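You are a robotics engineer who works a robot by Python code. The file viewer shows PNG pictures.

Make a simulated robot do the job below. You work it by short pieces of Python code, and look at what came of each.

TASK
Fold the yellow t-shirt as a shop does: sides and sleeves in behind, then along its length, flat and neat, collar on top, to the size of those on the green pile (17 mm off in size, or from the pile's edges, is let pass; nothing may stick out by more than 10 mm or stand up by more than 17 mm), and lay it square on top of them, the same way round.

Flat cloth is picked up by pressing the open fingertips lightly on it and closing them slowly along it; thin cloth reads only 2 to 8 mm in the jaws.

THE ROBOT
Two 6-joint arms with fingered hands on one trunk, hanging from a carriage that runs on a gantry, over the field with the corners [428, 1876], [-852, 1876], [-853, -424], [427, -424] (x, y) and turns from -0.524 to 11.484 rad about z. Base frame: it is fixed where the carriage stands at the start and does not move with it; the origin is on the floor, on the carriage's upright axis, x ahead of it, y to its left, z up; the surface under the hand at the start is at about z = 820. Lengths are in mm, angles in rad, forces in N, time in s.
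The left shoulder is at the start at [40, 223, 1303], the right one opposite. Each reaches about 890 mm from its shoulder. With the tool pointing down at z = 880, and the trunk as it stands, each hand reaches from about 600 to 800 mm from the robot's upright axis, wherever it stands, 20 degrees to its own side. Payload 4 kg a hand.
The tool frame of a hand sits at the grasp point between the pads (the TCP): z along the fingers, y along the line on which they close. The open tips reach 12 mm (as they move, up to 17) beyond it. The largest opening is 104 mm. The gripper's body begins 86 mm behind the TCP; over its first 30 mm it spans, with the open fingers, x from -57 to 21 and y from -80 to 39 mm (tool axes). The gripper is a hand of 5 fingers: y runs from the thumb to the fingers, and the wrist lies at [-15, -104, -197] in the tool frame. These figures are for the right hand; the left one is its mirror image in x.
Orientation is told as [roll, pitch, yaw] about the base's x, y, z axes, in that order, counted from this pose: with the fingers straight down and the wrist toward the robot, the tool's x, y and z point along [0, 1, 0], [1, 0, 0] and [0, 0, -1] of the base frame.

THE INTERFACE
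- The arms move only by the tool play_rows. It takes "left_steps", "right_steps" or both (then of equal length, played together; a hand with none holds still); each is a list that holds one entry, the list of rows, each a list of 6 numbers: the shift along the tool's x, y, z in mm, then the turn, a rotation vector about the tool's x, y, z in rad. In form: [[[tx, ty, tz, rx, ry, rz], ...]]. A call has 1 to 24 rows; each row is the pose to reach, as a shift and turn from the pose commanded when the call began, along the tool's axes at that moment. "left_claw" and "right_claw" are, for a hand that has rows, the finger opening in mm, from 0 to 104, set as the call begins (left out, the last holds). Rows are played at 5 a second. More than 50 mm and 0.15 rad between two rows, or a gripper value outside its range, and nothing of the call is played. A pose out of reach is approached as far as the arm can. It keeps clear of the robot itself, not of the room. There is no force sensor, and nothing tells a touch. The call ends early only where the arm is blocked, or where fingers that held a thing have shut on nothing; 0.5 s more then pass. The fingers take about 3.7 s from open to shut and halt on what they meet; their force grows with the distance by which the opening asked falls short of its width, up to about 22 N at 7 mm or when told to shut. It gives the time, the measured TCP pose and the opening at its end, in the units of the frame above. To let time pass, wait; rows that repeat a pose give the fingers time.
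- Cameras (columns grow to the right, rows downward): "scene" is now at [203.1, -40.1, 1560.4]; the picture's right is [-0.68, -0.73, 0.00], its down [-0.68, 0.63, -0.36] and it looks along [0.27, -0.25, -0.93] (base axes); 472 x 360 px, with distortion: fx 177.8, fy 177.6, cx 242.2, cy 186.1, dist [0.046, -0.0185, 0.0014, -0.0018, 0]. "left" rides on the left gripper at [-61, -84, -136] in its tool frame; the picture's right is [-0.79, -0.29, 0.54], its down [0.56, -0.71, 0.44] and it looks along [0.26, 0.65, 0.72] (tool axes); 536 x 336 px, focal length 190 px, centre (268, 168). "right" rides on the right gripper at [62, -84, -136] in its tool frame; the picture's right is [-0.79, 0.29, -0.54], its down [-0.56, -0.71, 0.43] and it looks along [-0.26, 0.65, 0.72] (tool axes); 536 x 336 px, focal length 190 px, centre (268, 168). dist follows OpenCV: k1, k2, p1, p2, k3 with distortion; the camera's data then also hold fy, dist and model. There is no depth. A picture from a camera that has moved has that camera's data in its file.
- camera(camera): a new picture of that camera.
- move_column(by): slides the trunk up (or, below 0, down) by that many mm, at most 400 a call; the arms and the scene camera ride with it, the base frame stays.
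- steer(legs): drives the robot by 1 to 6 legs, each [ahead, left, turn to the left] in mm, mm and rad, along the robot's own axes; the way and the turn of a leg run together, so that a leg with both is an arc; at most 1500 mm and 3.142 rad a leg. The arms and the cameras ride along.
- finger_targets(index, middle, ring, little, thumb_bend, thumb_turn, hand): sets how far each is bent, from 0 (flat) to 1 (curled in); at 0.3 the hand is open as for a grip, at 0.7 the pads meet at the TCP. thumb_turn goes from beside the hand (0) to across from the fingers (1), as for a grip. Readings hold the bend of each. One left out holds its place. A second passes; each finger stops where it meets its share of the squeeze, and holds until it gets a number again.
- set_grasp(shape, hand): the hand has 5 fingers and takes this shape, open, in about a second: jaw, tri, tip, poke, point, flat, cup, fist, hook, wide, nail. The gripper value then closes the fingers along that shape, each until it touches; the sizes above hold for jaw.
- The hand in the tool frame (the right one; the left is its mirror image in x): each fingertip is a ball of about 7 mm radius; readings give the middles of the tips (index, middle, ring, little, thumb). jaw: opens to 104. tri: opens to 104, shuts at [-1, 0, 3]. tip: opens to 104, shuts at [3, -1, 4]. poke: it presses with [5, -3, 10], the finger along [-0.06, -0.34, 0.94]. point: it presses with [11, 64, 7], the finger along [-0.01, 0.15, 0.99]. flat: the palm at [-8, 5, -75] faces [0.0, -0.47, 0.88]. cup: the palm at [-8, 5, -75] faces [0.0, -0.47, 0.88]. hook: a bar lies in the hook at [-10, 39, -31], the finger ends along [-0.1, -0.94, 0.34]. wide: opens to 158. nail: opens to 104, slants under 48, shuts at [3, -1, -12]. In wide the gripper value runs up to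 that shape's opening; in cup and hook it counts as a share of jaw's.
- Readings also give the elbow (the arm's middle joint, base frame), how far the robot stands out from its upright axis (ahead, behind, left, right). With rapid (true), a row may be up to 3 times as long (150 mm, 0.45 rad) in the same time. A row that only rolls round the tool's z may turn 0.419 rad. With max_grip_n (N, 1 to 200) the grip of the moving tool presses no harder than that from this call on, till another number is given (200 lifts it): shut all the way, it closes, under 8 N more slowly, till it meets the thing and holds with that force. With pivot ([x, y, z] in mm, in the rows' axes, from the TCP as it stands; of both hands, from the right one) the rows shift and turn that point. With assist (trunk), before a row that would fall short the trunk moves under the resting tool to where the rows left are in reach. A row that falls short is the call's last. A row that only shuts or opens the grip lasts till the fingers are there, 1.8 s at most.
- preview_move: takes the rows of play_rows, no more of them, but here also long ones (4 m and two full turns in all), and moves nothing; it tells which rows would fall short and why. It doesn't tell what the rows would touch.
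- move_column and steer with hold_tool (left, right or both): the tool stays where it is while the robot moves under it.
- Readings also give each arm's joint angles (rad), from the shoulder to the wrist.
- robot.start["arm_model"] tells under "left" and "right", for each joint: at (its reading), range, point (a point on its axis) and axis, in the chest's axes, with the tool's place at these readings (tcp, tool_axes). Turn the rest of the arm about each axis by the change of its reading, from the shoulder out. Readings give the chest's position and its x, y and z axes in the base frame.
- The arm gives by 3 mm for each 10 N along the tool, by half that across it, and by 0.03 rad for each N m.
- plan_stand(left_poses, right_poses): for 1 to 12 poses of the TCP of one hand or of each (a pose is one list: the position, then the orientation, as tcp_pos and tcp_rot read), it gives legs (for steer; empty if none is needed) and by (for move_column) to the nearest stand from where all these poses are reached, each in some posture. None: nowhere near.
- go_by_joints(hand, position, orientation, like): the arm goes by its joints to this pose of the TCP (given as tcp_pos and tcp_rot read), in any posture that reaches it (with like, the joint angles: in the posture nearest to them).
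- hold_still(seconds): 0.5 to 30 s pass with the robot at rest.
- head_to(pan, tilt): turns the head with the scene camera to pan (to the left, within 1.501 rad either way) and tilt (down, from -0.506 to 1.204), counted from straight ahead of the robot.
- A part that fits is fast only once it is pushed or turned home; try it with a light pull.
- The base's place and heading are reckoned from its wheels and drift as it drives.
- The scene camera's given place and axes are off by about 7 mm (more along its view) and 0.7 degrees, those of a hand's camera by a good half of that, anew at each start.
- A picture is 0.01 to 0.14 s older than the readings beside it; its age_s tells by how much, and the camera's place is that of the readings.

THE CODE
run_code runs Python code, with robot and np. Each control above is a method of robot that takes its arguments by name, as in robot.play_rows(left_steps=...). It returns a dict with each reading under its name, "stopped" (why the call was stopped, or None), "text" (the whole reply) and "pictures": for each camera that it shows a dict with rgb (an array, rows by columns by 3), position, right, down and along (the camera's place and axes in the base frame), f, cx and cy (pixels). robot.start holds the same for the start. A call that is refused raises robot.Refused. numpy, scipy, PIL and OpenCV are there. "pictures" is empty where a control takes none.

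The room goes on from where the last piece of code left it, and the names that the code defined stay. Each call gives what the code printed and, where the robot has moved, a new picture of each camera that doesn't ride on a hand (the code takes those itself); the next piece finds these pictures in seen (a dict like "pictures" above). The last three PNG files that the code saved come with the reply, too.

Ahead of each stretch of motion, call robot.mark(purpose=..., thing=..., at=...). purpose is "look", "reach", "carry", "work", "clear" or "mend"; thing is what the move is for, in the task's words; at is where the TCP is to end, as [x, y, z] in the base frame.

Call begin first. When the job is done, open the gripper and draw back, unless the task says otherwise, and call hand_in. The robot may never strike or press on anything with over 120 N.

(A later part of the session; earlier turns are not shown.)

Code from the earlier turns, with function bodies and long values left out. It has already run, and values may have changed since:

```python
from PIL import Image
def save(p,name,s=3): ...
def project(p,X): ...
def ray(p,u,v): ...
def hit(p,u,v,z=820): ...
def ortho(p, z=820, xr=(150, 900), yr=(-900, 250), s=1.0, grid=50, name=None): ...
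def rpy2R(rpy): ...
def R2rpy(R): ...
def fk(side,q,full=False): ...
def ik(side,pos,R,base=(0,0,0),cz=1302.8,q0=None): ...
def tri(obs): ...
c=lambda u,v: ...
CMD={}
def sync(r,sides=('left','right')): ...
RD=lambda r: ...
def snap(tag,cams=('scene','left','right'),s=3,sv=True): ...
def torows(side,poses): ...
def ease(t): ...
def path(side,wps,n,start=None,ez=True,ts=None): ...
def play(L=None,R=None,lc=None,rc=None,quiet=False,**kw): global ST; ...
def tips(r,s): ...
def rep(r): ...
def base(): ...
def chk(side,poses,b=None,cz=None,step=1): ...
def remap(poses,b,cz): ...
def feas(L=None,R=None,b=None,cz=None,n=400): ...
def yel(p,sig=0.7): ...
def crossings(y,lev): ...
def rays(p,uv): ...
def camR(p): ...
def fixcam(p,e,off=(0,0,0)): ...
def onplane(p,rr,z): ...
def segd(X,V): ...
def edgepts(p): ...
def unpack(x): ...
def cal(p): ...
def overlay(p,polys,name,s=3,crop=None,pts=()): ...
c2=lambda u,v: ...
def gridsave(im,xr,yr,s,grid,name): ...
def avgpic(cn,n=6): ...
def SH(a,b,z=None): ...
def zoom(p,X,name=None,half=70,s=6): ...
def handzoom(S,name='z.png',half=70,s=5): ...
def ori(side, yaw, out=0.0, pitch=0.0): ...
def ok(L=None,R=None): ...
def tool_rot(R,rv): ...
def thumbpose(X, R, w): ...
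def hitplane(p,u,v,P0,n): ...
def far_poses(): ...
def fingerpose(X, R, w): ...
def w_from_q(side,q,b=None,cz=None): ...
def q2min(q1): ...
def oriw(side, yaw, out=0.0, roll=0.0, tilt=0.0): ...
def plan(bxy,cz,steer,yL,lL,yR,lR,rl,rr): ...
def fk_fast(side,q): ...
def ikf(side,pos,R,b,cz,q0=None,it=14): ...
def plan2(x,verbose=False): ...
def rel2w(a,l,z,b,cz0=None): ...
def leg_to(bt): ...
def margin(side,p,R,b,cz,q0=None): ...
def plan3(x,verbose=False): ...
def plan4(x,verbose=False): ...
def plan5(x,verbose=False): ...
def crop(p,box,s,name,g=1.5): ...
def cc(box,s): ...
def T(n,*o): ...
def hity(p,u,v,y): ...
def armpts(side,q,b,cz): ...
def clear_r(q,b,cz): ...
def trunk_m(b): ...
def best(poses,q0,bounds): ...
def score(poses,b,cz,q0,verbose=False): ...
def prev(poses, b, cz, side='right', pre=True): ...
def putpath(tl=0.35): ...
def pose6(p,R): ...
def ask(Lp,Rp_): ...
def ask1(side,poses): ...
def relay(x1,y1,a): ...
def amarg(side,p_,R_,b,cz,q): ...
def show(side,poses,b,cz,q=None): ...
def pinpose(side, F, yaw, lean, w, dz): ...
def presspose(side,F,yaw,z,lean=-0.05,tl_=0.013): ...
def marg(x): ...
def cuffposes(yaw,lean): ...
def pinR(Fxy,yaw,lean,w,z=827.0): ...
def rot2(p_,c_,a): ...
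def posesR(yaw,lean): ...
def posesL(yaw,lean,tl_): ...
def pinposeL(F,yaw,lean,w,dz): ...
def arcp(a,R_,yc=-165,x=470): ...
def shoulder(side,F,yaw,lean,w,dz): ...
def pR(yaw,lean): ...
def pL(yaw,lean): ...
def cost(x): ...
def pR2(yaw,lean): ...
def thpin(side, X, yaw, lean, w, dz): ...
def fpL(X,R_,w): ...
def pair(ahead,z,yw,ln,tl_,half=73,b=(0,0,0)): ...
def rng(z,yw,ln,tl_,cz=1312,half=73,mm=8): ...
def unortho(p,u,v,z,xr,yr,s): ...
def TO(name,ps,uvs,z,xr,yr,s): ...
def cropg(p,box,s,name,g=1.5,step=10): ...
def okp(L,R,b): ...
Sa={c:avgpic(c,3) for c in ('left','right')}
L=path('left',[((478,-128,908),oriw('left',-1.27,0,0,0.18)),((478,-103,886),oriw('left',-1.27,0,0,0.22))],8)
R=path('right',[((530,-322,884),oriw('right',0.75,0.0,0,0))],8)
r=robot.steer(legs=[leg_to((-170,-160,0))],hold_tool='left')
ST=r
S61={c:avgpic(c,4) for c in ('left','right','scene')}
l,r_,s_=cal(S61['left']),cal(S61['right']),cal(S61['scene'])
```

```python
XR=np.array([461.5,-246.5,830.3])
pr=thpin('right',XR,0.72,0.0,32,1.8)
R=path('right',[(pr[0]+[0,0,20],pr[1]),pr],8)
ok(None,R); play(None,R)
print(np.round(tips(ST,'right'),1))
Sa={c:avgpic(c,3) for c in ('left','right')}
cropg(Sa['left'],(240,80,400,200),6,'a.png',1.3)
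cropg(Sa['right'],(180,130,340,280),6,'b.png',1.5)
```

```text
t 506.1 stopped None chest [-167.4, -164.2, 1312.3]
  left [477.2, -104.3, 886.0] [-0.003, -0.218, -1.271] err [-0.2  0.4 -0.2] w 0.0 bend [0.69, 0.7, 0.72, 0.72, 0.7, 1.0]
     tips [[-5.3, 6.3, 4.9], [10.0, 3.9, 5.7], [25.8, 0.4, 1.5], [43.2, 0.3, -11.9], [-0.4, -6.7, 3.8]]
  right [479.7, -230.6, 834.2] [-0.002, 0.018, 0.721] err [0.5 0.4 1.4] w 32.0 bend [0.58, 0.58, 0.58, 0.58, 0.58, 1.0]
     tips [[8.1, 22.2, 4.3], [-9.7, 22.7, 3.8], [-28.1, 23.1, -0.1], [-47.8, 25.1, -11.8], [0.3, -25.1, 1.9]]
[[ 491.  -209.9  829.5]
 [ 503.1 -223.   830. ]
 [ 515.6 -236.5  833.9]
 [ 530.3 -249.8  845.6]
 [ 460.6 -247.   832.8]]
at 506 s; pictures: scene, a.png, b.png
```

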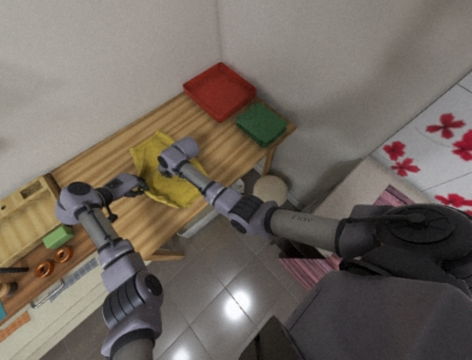

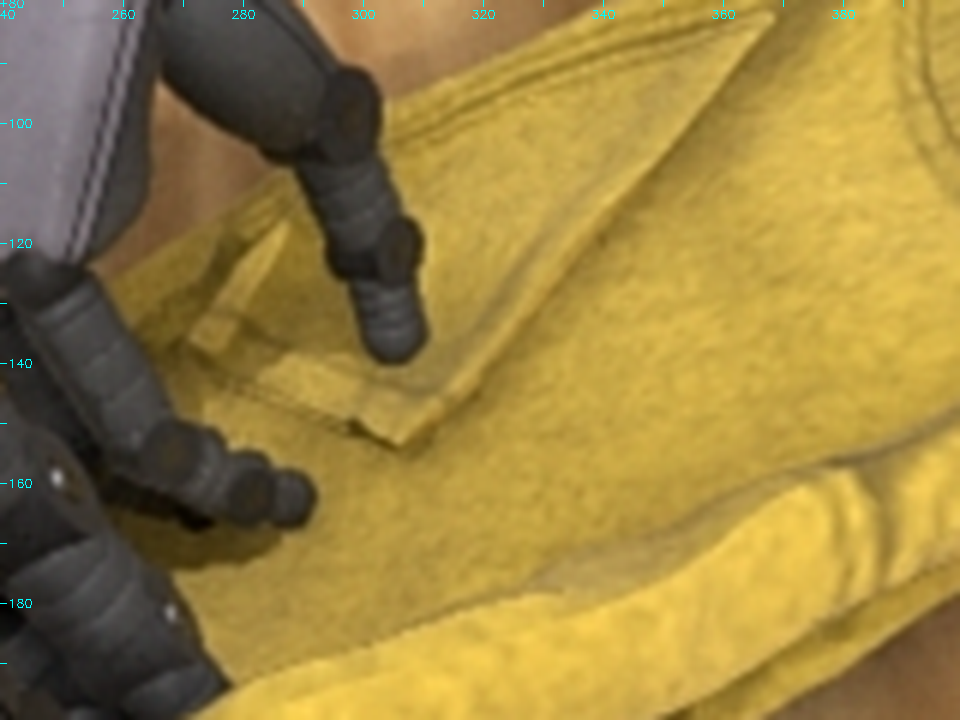

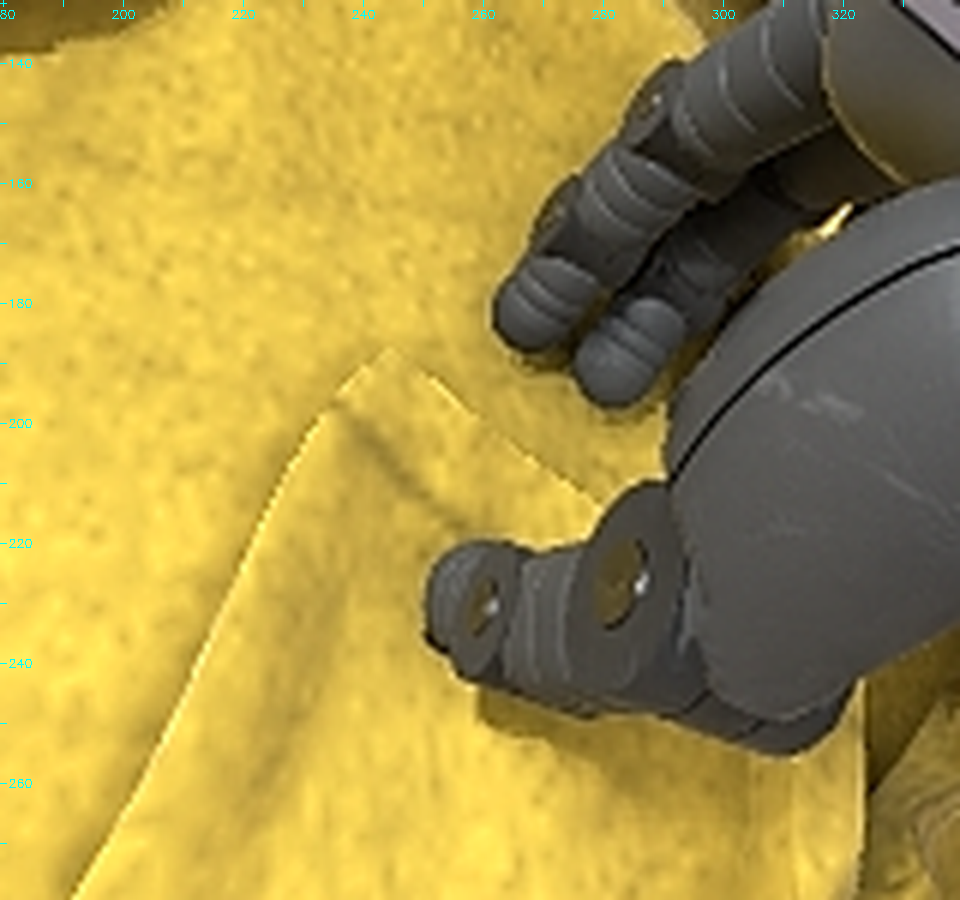

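```python
XR2=np.array([461.5,-246.5,831.2])
CRs=[thpin('right',XR2,0.72,0.0,max(32-5.3*k,2),0.6) for k in range(1,9)]
play(None,CRs,rc=0)
pr_,Rr_=CMD['right']
R=path('right',[(pr_+[-3,-4,20],Rr_),(pr_+[-10,-14,48],oriw('right',0.8,0,0,0))],7)
ok(None,R); play(None,R)
Sa={c:avgpic(c,3) for c in ('left','right')}
Image.fromarray(np.vstack([Sa['left']['rgb'],Sa['right']['rgb']])).resize((1072,1344),Image.BICUBIC).save('h.png')
```

```text
t 508.0 stopped None chest [-167.3, -164.2, 1312.2]
  left [477.4, -104.3, 886.0] [-0.003, -0.218, -1.271] err [ 0.   0.4 -0.2] w 0.0 bend [0.69, 0.7, 0.72, 0.72, 0.7, 1.0]
     tips [[-5.3, 6.3, 4.9], [10.0, 3.9, 5.7], [25.8, 0.4, 1.5], [43.2, 0.3, -11.9], [-0.4, -6.7, 3.8]]
  right [468.5, -240.1, 836.0] [0.002, -0.026, 0.721] err [0.7 0.8 1.7] w 0.0 bend [0.68, 0.7, 0.72, 0.72, 0.7, 1.0]
     tips [[6.6, 4.1, 4.8], [-10.1, 4.3, 4.9], [-26.2, -0.1, 1.2], [-43.1, 0.9, -11.8], [-0.7, -6.6, 4.8]]
t 510.0 stopped None chest [-167.5, -164.2, 1312.2]
  left [477.0, -104.3, 885.9] [-0.003, -0.218, -1.271] err [-0.4  0.4 -0.3] w 0.0 bend [0.69, 0.7, 0.72, 0.72, 0.7, 1.0]
     tips [[-5.3, 6.3, 4.9], [10.0, 3.9, 5.7], [25.8, 0.4, 1.5], [43.2, 0.3, -11.9], [-0.4, -6.7, 3.8]]
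  right [457.3, -254.7, 882.2] [-0.004, 0.0, 0.801] err [-0.5  0.2 -0.1] w 0.0 bend [0.71, 0.69, 0.71, 0.71, 0.7, 1.0]
     tips [[6.1, 4.0, 3.9], [-9.5, 5.5, 6.5], [-26.4, 3.5, 1.7], [-44.4, 4.9, -12.3], [-2.9, -2.3, 2.0]]
at 510 s; pictures: scene, h.png
```

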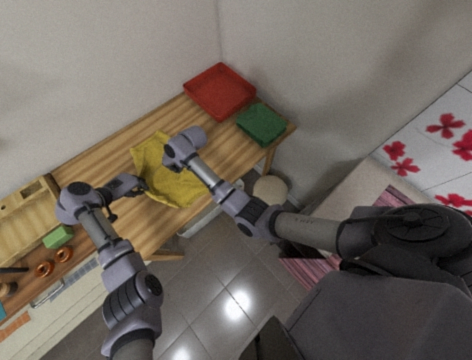

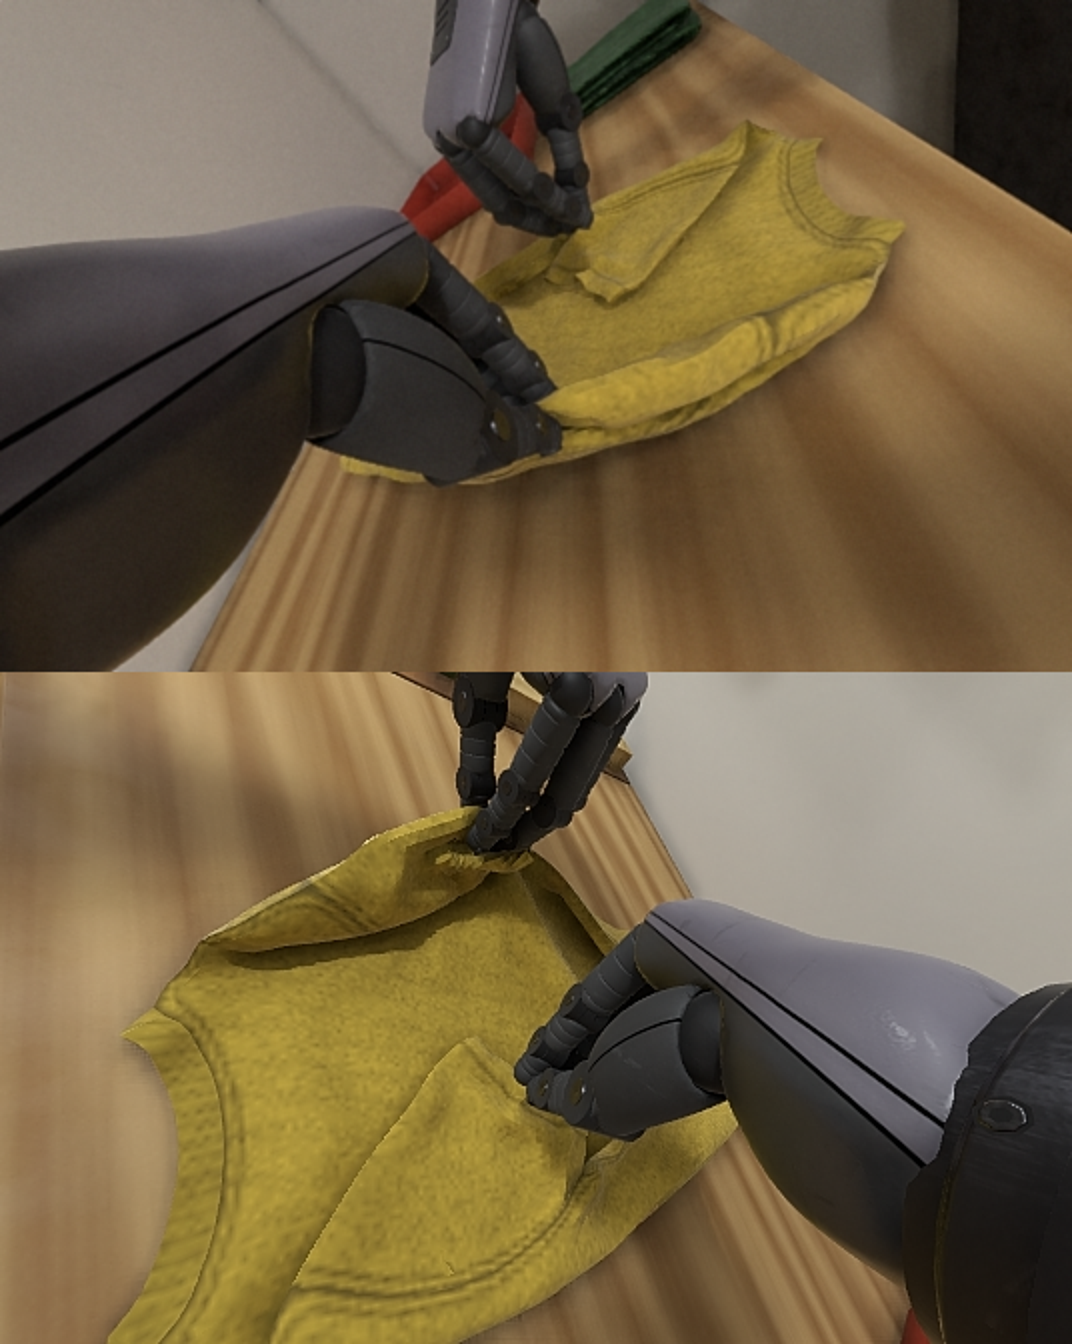

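```python
cropg(Sa['left'],(250,90,370,170),9,'a.png',1.4)
cropg(Sa['right'],(170,160,330,280),7,'b.png',1.5)
l,r_=cal(Sa['left']),cal(Sa['right'])
T('cuff top',(l,306,152),(r_,235,183))
```

```text
cuff top [ 464.3 -214.1  827.4] [[0.7, 0.0], [0.8, -0.2]]
at 510 s; pictures: a.png, b.png
```

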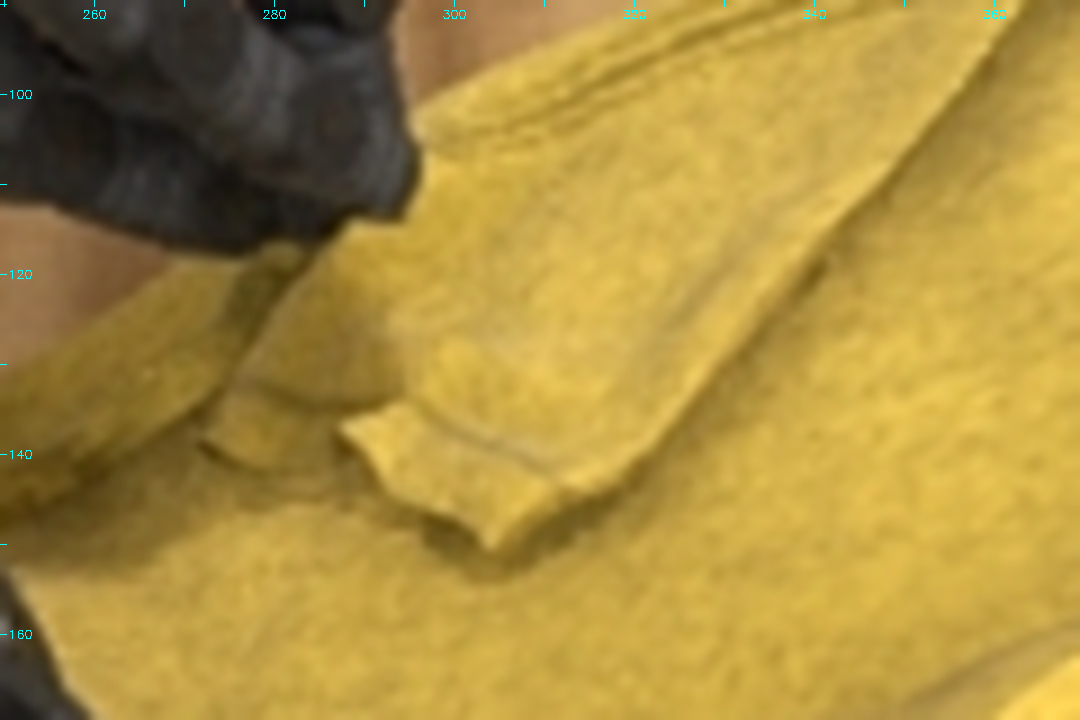

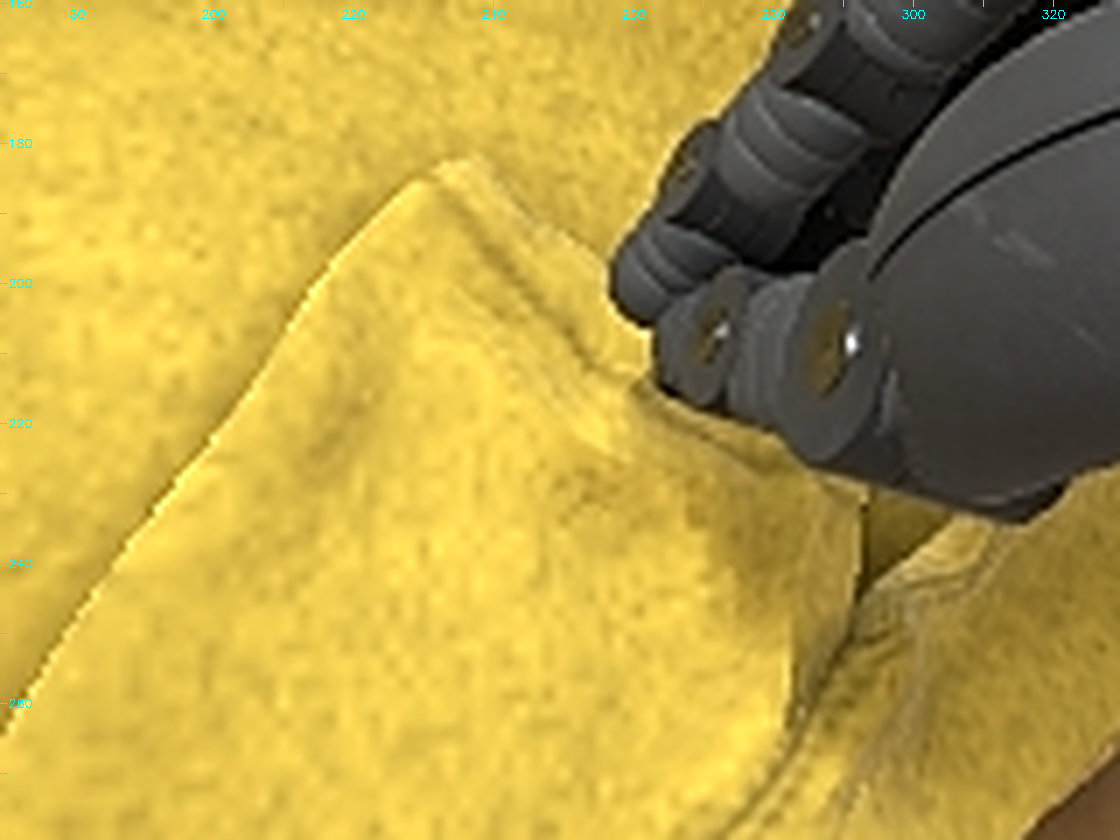

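```python
print(hit(l,287.5,137,838),hit(l,287.5,137,832))
XR2=np.array([454.5,-254,831.0])
pr=thpin('right',XR2,0.72,0.0,40,0.9)
R=path('right',[(pr[0]+[0,0,24],pr[1]),pr],10)
CRs=[thpin('right',XR2,0.72,0.0,max(40-5.3*k,2),0.9) for k in range(1,10)]
ok(None,R+CRs); play(None,R,rc=40,quiet=True); print(np.round(tips(ST,'right'),1),ST['right_width'])
play(None,CRs,rc=0)
Sb={c:avgpic(c,3) for c in ('left','right')}
cropg(Sb['left'],(240,80,400,200),6,'a.png',1.3)
cropg(Sb['right'],(180,130,340,280),6,'b.png',1.5)
```

```text
[ 487.78322588 -251.41651781  838.        ] [ 491.51016822 -260.44494727  832.        ]
[[ 489.8 -212.1  831.1]
 [ 502.  -226.   830.9]
 [ 514.8 -239.   834.9]
 [ 529.2 -254.8  847.6]
 [ 455.5 -254.3  832.2]] 40.2
t 514.9 stopped None chest [-167.3, -164.2, 1312.2]
  left [477.4, -104.3, 886.0] [-0.003, -0.218, -1.271] err [ 0.   0.4 -0.2] w 0.0 bend [0.69, 0.7, 0.72, 0.72, 0.7, 1.0]
     tips [[-5.3, 6.3, 4.9], [10.0, 3.9, 5.7], [25.8, 0.4, 1.5], [43.2, 0.3, -11.9], [-0.4, -6.7, 3.8]]
  right [461.6, -247.4, 835.4] [0.002, -0.005, 0.719] err [0.7 1.  1.4] w 0.0 bend [0.68, 0.71, 0.72, 0.72, 0.7, 1.0]
     tips [[5.6, 4.7, 5.4], [-10.3, 2.0, 4.2], [-26.1, 0.3, 0.7], [-42.8, 0.2, -11.9], [0.0, -10.1, 4.5]]
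at 515 s; pictures: scene, a.png, b.png
```

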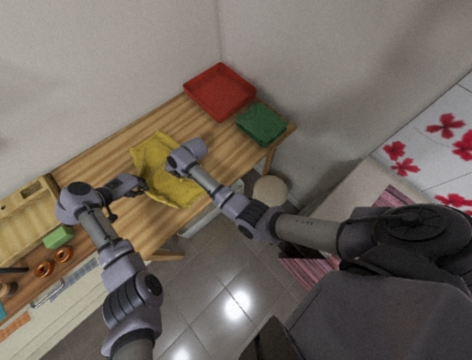

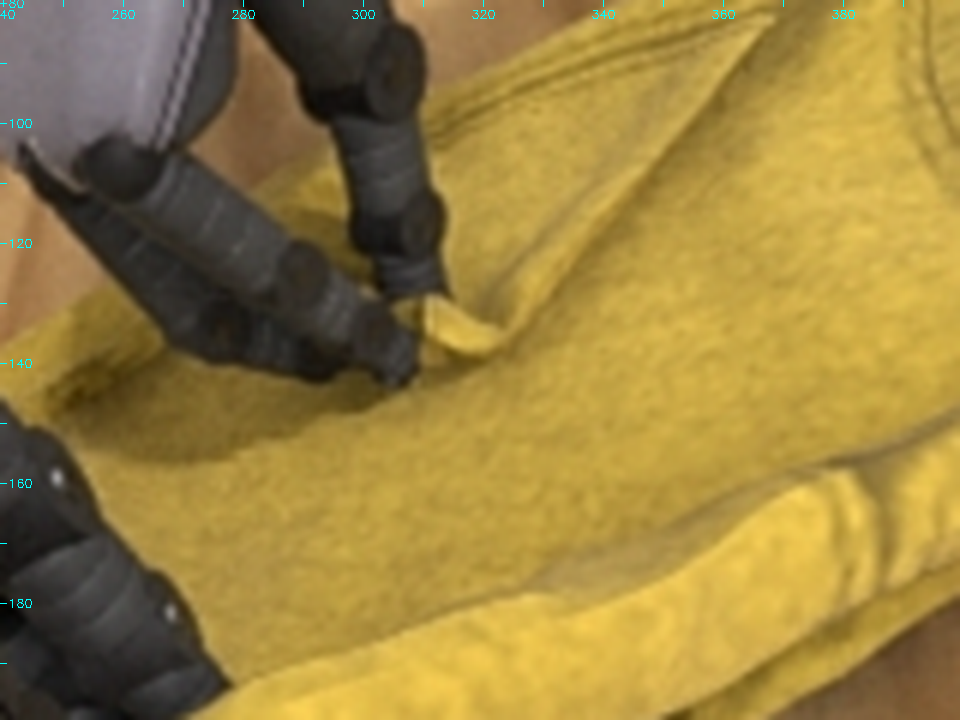

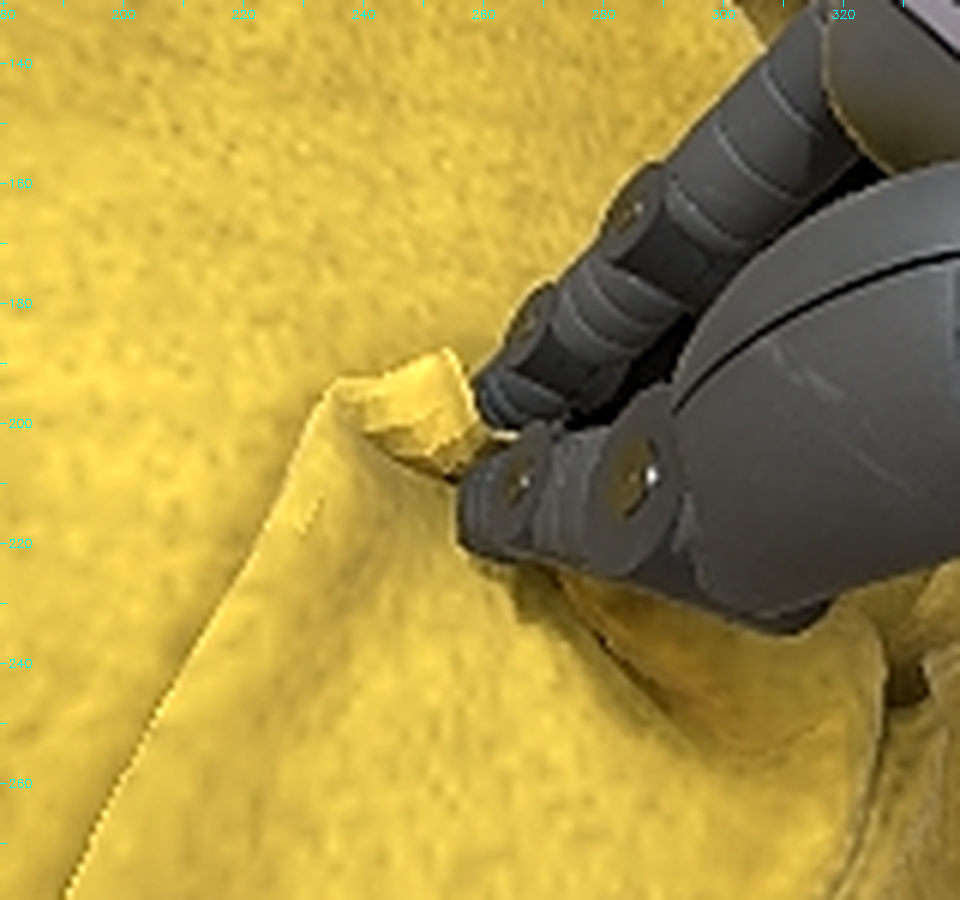

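```python
R=path('right',[((456,-262,885),oriw('right',0.85,0,0,0)),((440,-266,955),oriw('right',1.02,0,0,-0.05))],11)
ok(None,R); play(None,R)
Sb={c:avgpic(c,3) for c in ('left','right','scene')}
Image.fromarray(np.vstack([Sb['left']['rgb'],Sb['right']['rgb']])).resize((1072,1344),Image.BICUBIC).save('h.png')
l,r_,s_=cal(Sb['left']),cal(Sb['right']),cal(Sb['scene'])
a=[ortho(p,826,(310,800),(-400,-110),1.7,25,f'o{i}.png') for i,p in enumerate((l,r_,s_))]
Image.fromarray(np.hstack([np.array(Image.open(f'o{i}.png')) for i in range(3)])).save('o.png')
Image.open('h.png').save('h2.png'); print(r_['position'])
```

```text
t 517.8 stopped None chest [-167.6, -164.2, 1312.2]
  left [477.0, -104.3, 885.9] [-0.003, -0.218, -1.271] err [-0.4  0.4 -0.3] w 0.0 bend [0.69, 0.7, 0.72, 0.72, 0.7, 1.0]
     tips [[-5.3, 6.3, 4.9], [10.0, 3.9, 5.7], [25.8, 0.4, 1.5], [43.2, 0.3, -11.9], [-0.4, -6.7, 3.8]]
  right [440.0, -265.4, 954.9] [0.002, 0.051, 1.016] err [ 0.   0.6 -0.1] w 0.0 bend [0.68, 0.71, 0.72, 0.72, 0.7, 1.0]
     tips [[6.5, 3.8, 4.6], [-10.3, 2.0, 4.2], [-26.1, 0.0, 0.0], [-42.8, 0.2, -11.9], [0.4, -9.0, 4.7]]
[ 343.00134272 -301.21671135 1096.03938944]
at 518 s; pictures: scene, o2.png, o.png, h2.png
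```

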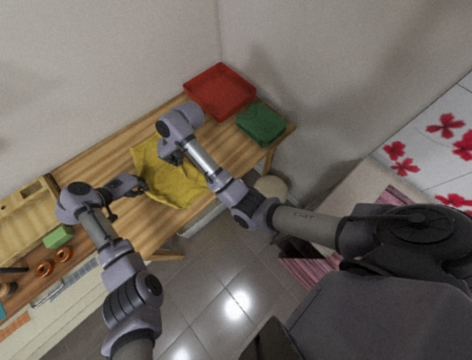

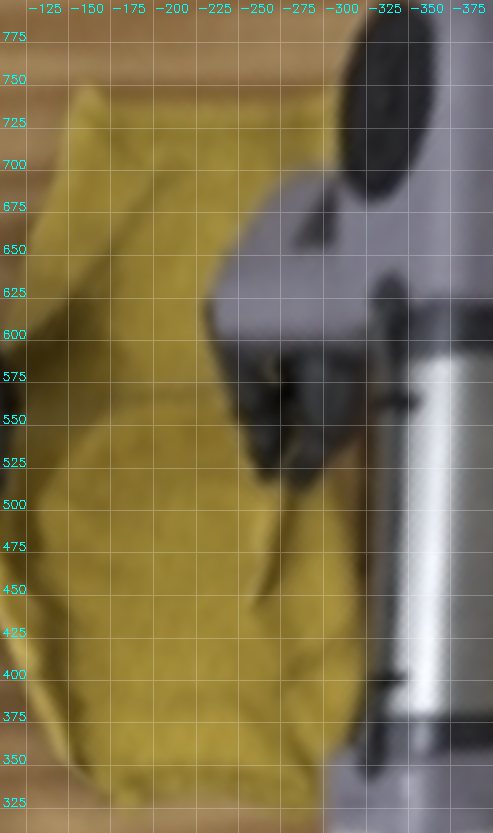

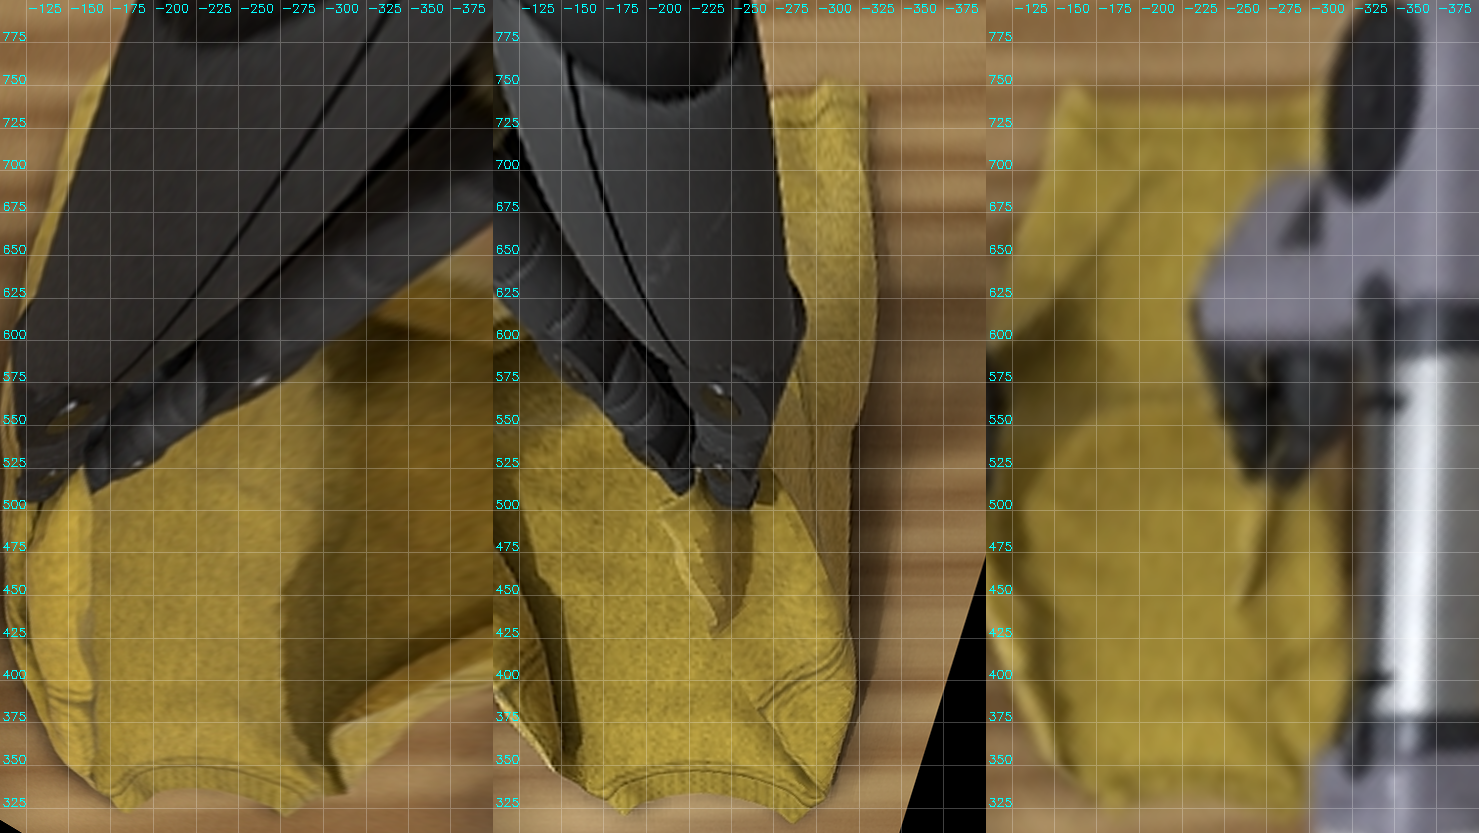

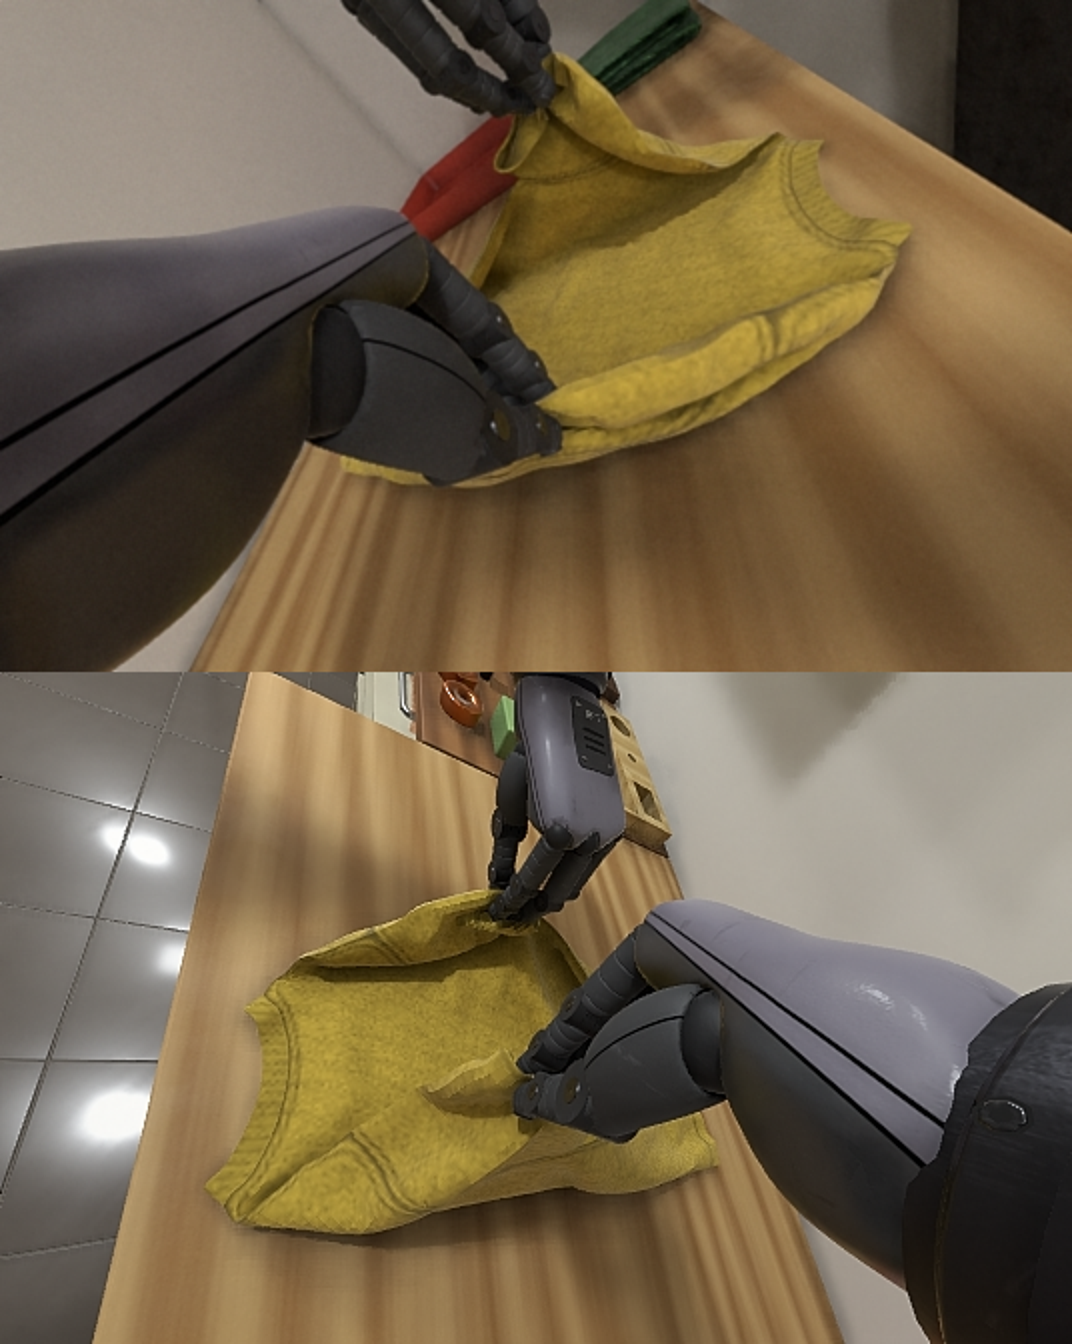

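```python
R=path('right',[((440,-228,922),oriw('right',1.04,0,0,-0.1)),((440,-201,875),oriw('right',1.05,0,0,-0.15)),((440,-190,843),oriw('right',1.05,0.0,0,-0.18))],12)
L=path('left',[((480,-90,857),oriw('left',-1.27,0,0,0.3))],12)
ok(L,R); play(L,R)
Sb={c:avgpic(c,3) for c in ('left','right','scene')}
Image.fromarray(np.vstack([Sb['left']['rgb'],Sb['right']['rgb']])).resize((1072,1344),Image.BICUBIC).save('h.png')
l,r_,s_=cal(Sb['left']),cal(Sb['right']),cal(Sb['scene'])
a=[ortho(p,826,(310,800),(-400,-110),1.7,25,f'o{i}.png') for i,p in enumerate((l,r_,s_))]
Image.fromarray(np.hstack([np.array(Image.open(f'o{i}.png')) for i in range(3)])).save('o.png')
Image.open('h.png').save('h2.png'); print(r_['position'])
```

```text
Traceback (most recent call last):
  File "code273", line 3, in <module>
    ok(L,R); play(L,R)
    ~~^^^^^
  File "code20", line 8, in ok
    if 'every row is in reach' not in t: raise Exception(t)
                                         ^^^^^^^^^^^^^^^^^^
Exception: right hand would fall short: row 8, 9, 10, 11, 12 (row 8: the arm would meet the robot's body; short by 17.0 mm and 0.017 rad; another posture of the arm reaches the last pose; with assist the robot looks for a place from which the rows are in reach)
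at 518 s; pictures: scene
```

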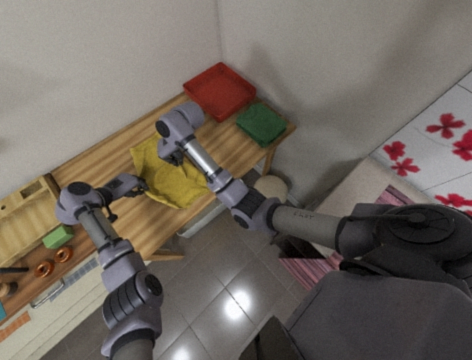

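```python
for yw,ln,tl_ in [(1.25,0.0,-0.1),(1.25,0.1,-0.05),(1.05,0.15,-0.05),(1.05,0.15,0.0),(1.3,0.1,0.0)]:
    R=path('right',[((440,-228,922),oriw('right',(1.02+yw)/2,ln/2,0,-0.03)),((440,-201,875),oriw('right',yw,ln,0,tl_*0.7)),((440,-190,843),oriw('right',yw,ln,0,tl_))],12)
    print(yw,ln,tl_,feas(L,R,n=160))
```

```text
1.25 0.0 -0.1 every row is in reach
1.25 0.1 -0.05 every row is in reach
1.05 0.15 -0.05 every row is in reach
1.05 0.15 0.0 every row is in reach
1.3 0.1 0.0 every row is in reach
at 518 s; pictures: scene
```

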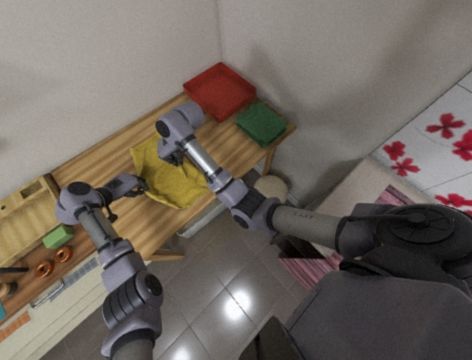

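```python
yw,ln,tl_=1.2,0.02,-0.1
R=path('right',[((440,-228,922),oriw('right',(1.02+yw)/2,ln/2,0,-0.05)),((440,-201,875),oriw('right',yw,ln,0,tl_*0.7)),((440,-190,843),oriw('right',yw,ln,0,tl_))],12)
ok(L,R); play(L,R)
def look3(z=826,xr=(310,800),yr=(-400,-110),s=1.7,n=3):
    global l,r_,s_
    S={c:avgpic(c,n) for c in ('left','right','scene')}
    l,r_,s_=cal(S['left']),cal(S['right']),cal(S['scene'])
    ims=[]
    for p in (l,r_,s_):
        ortho(p,z,xr,yr,s,25,'/tmp/_t.png'); ims.append(np.array(Image.open('/tmp/_t.png')))
    Image.fromarray(np.hstack(ims)).save('o.png')
    Image.fromarray(np.vstack([S['left']['rgb'],S['right']['rgb']])).resize((1072,1344),Image.BICUBIC).save('h.png')
    print('cams',np.round(l['position']),np.round(r_['position']),np.round(s_['position']))
    return S
S62=look3()
```

```text
t 521.0 stopped None chest [-167.5, -164.2, 1312.2]
  left [479.8, -89.8, 857.5] [-0.004, -0.298, -1.271] err [-0.2  0.2  0.5] w 0.0 bend [0.69, 0.7, 0.72, 0.72, 0.7, 1.0]
     tips [[-5.3, 6.3, 4.9], [10.0, 3.9, 5.7], [25.8, 0.4, 1.5], [43.2, 0.3, -11.9], [-0.4, -6.7, 3.8]]
  right [440.5, -189.8, 842.7] [0.019, 0.101, 1.197] err [ 0.5  0.2 -0.3] w 0.0 bend [0.68, 0.71, 0.72, 0.72, 0.7, 1.0]
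     tips [[6.5, 3.8, 4.6], [-10.3, 2.0, 4.2], [-26.1, 0.0, 0.0], [-42.8, 0.2, -11.9], [0.4, -9.0, 4.7]]
cams [394.  -1. 953.] [ 356. -237.  989.] [  27. -212. 1563.]
at 521 s; pictures: scene, _t.png, o.png, h.png
```

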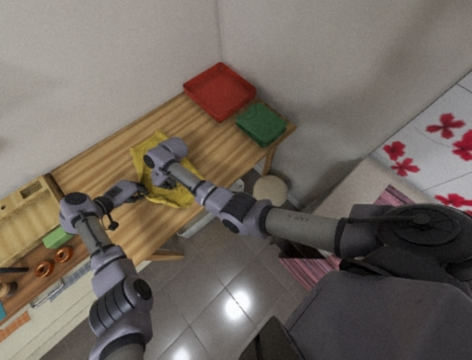

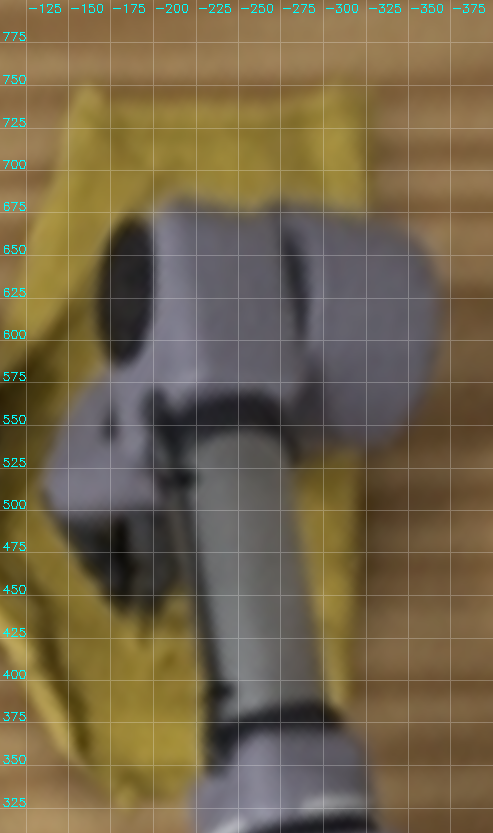

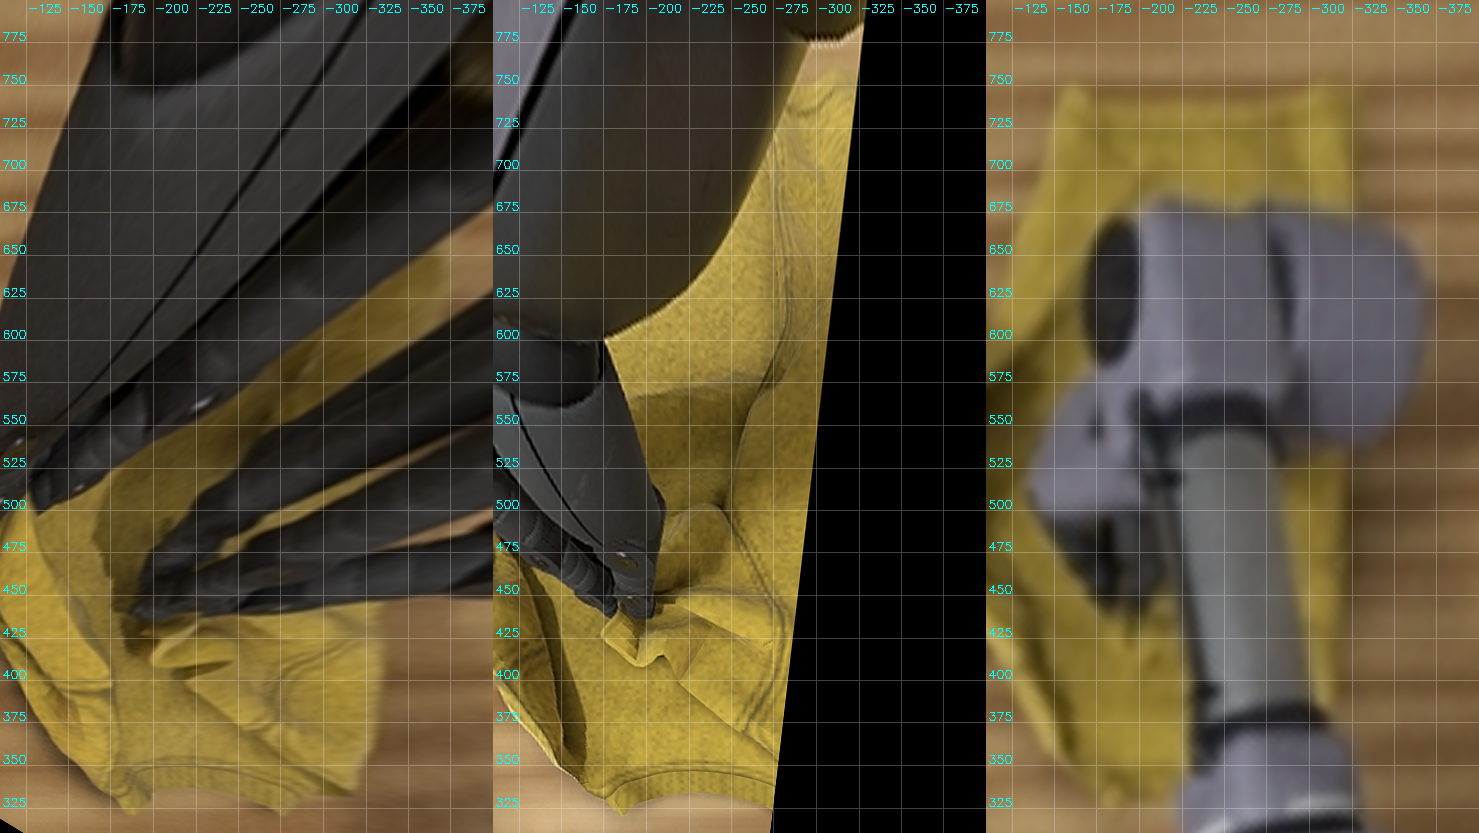

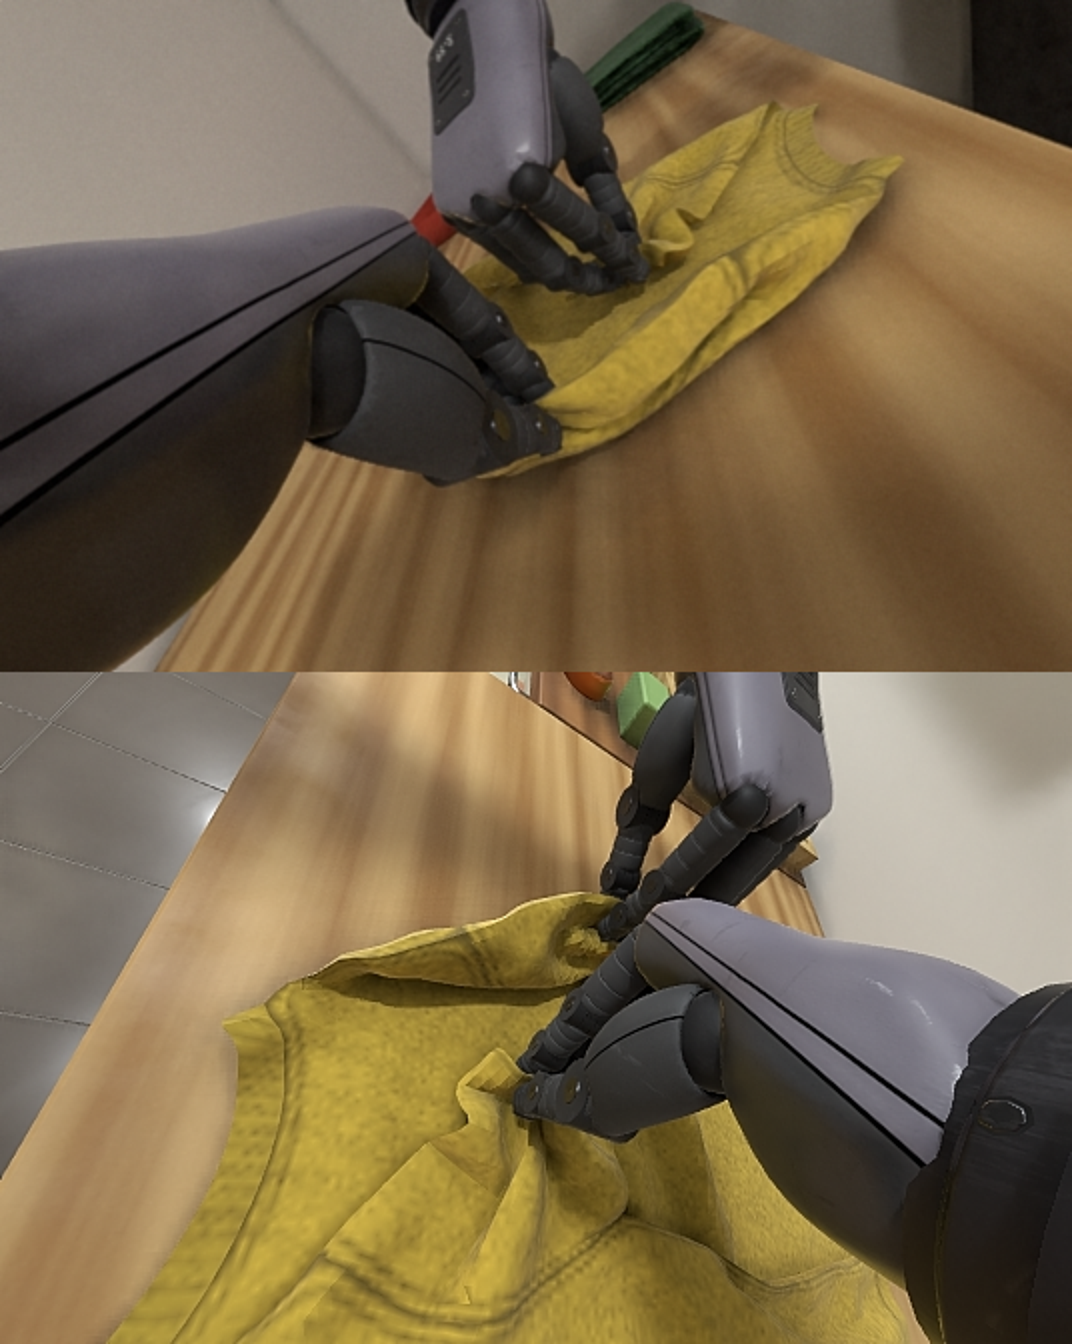

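```python
pr_,Rr_=CMD['right']
R=[(pr_+[0.4*k,1.0*k,1.2*k],Rr_) for k in range(1,6)]
R+=path('right',[(R[-1][0]+[2,-3,35],Rr_),((470,-300,915),oriw('right',1.35,0,0,0.02))],11,start=R[-1])
L=[CMD['left']]*8+path('left',[((479,-112,885),oriw('left',-1.27,0,0,0.22)),((479,-140,897),oriw('left',-1.27,0,0,0.14))],8)
ok(L,R)
robot.mark(purpose='clear',thing='right sleeve of the yellow t-shirt',at=[470,-300,915])
play(L,R,rc=26)
S63=look3()
```

```text
t 525.5 stopped None chest [-167.5, -164.2, 1312.2]
  left [479.6, -139.5, 897.5] [0.002, -0.14, -1.269] err [0.6 0.5 0.5] w 0.0 bend [0.69, 0.7, 0.72, 0.72, 0.7, 1.0]
     tips [[-5.3, 6.3, 4.9], [10.0, 3.9, 5.7], [25.8, 0.4, 1.5], [43.2, 0.3, -11.9], [-0.4, -6.7, 3.8]]
  right [470.1, -300.1, 915.1] [0.0, -0.016, 1.351] err [ 0.1 -0.1  0.1] w 26.5 bend [0.6, 0.6, 0.6, 0.6, 0.6, 1.0]
     tips [[7.2, 19.7, 4.2], [-10.5, 20.1, 4.3], [-28.0, 21.2, -0.1], [-48.8, 21.4, -11.0], [0.0, -20.7, 2.7]]
cams [ 398.  -67. 1009.] [ 388. -375. 1050.] [  27. -212. 1563.]
at 526 s; pictures: scene, _t.png, o.png, h.png
```

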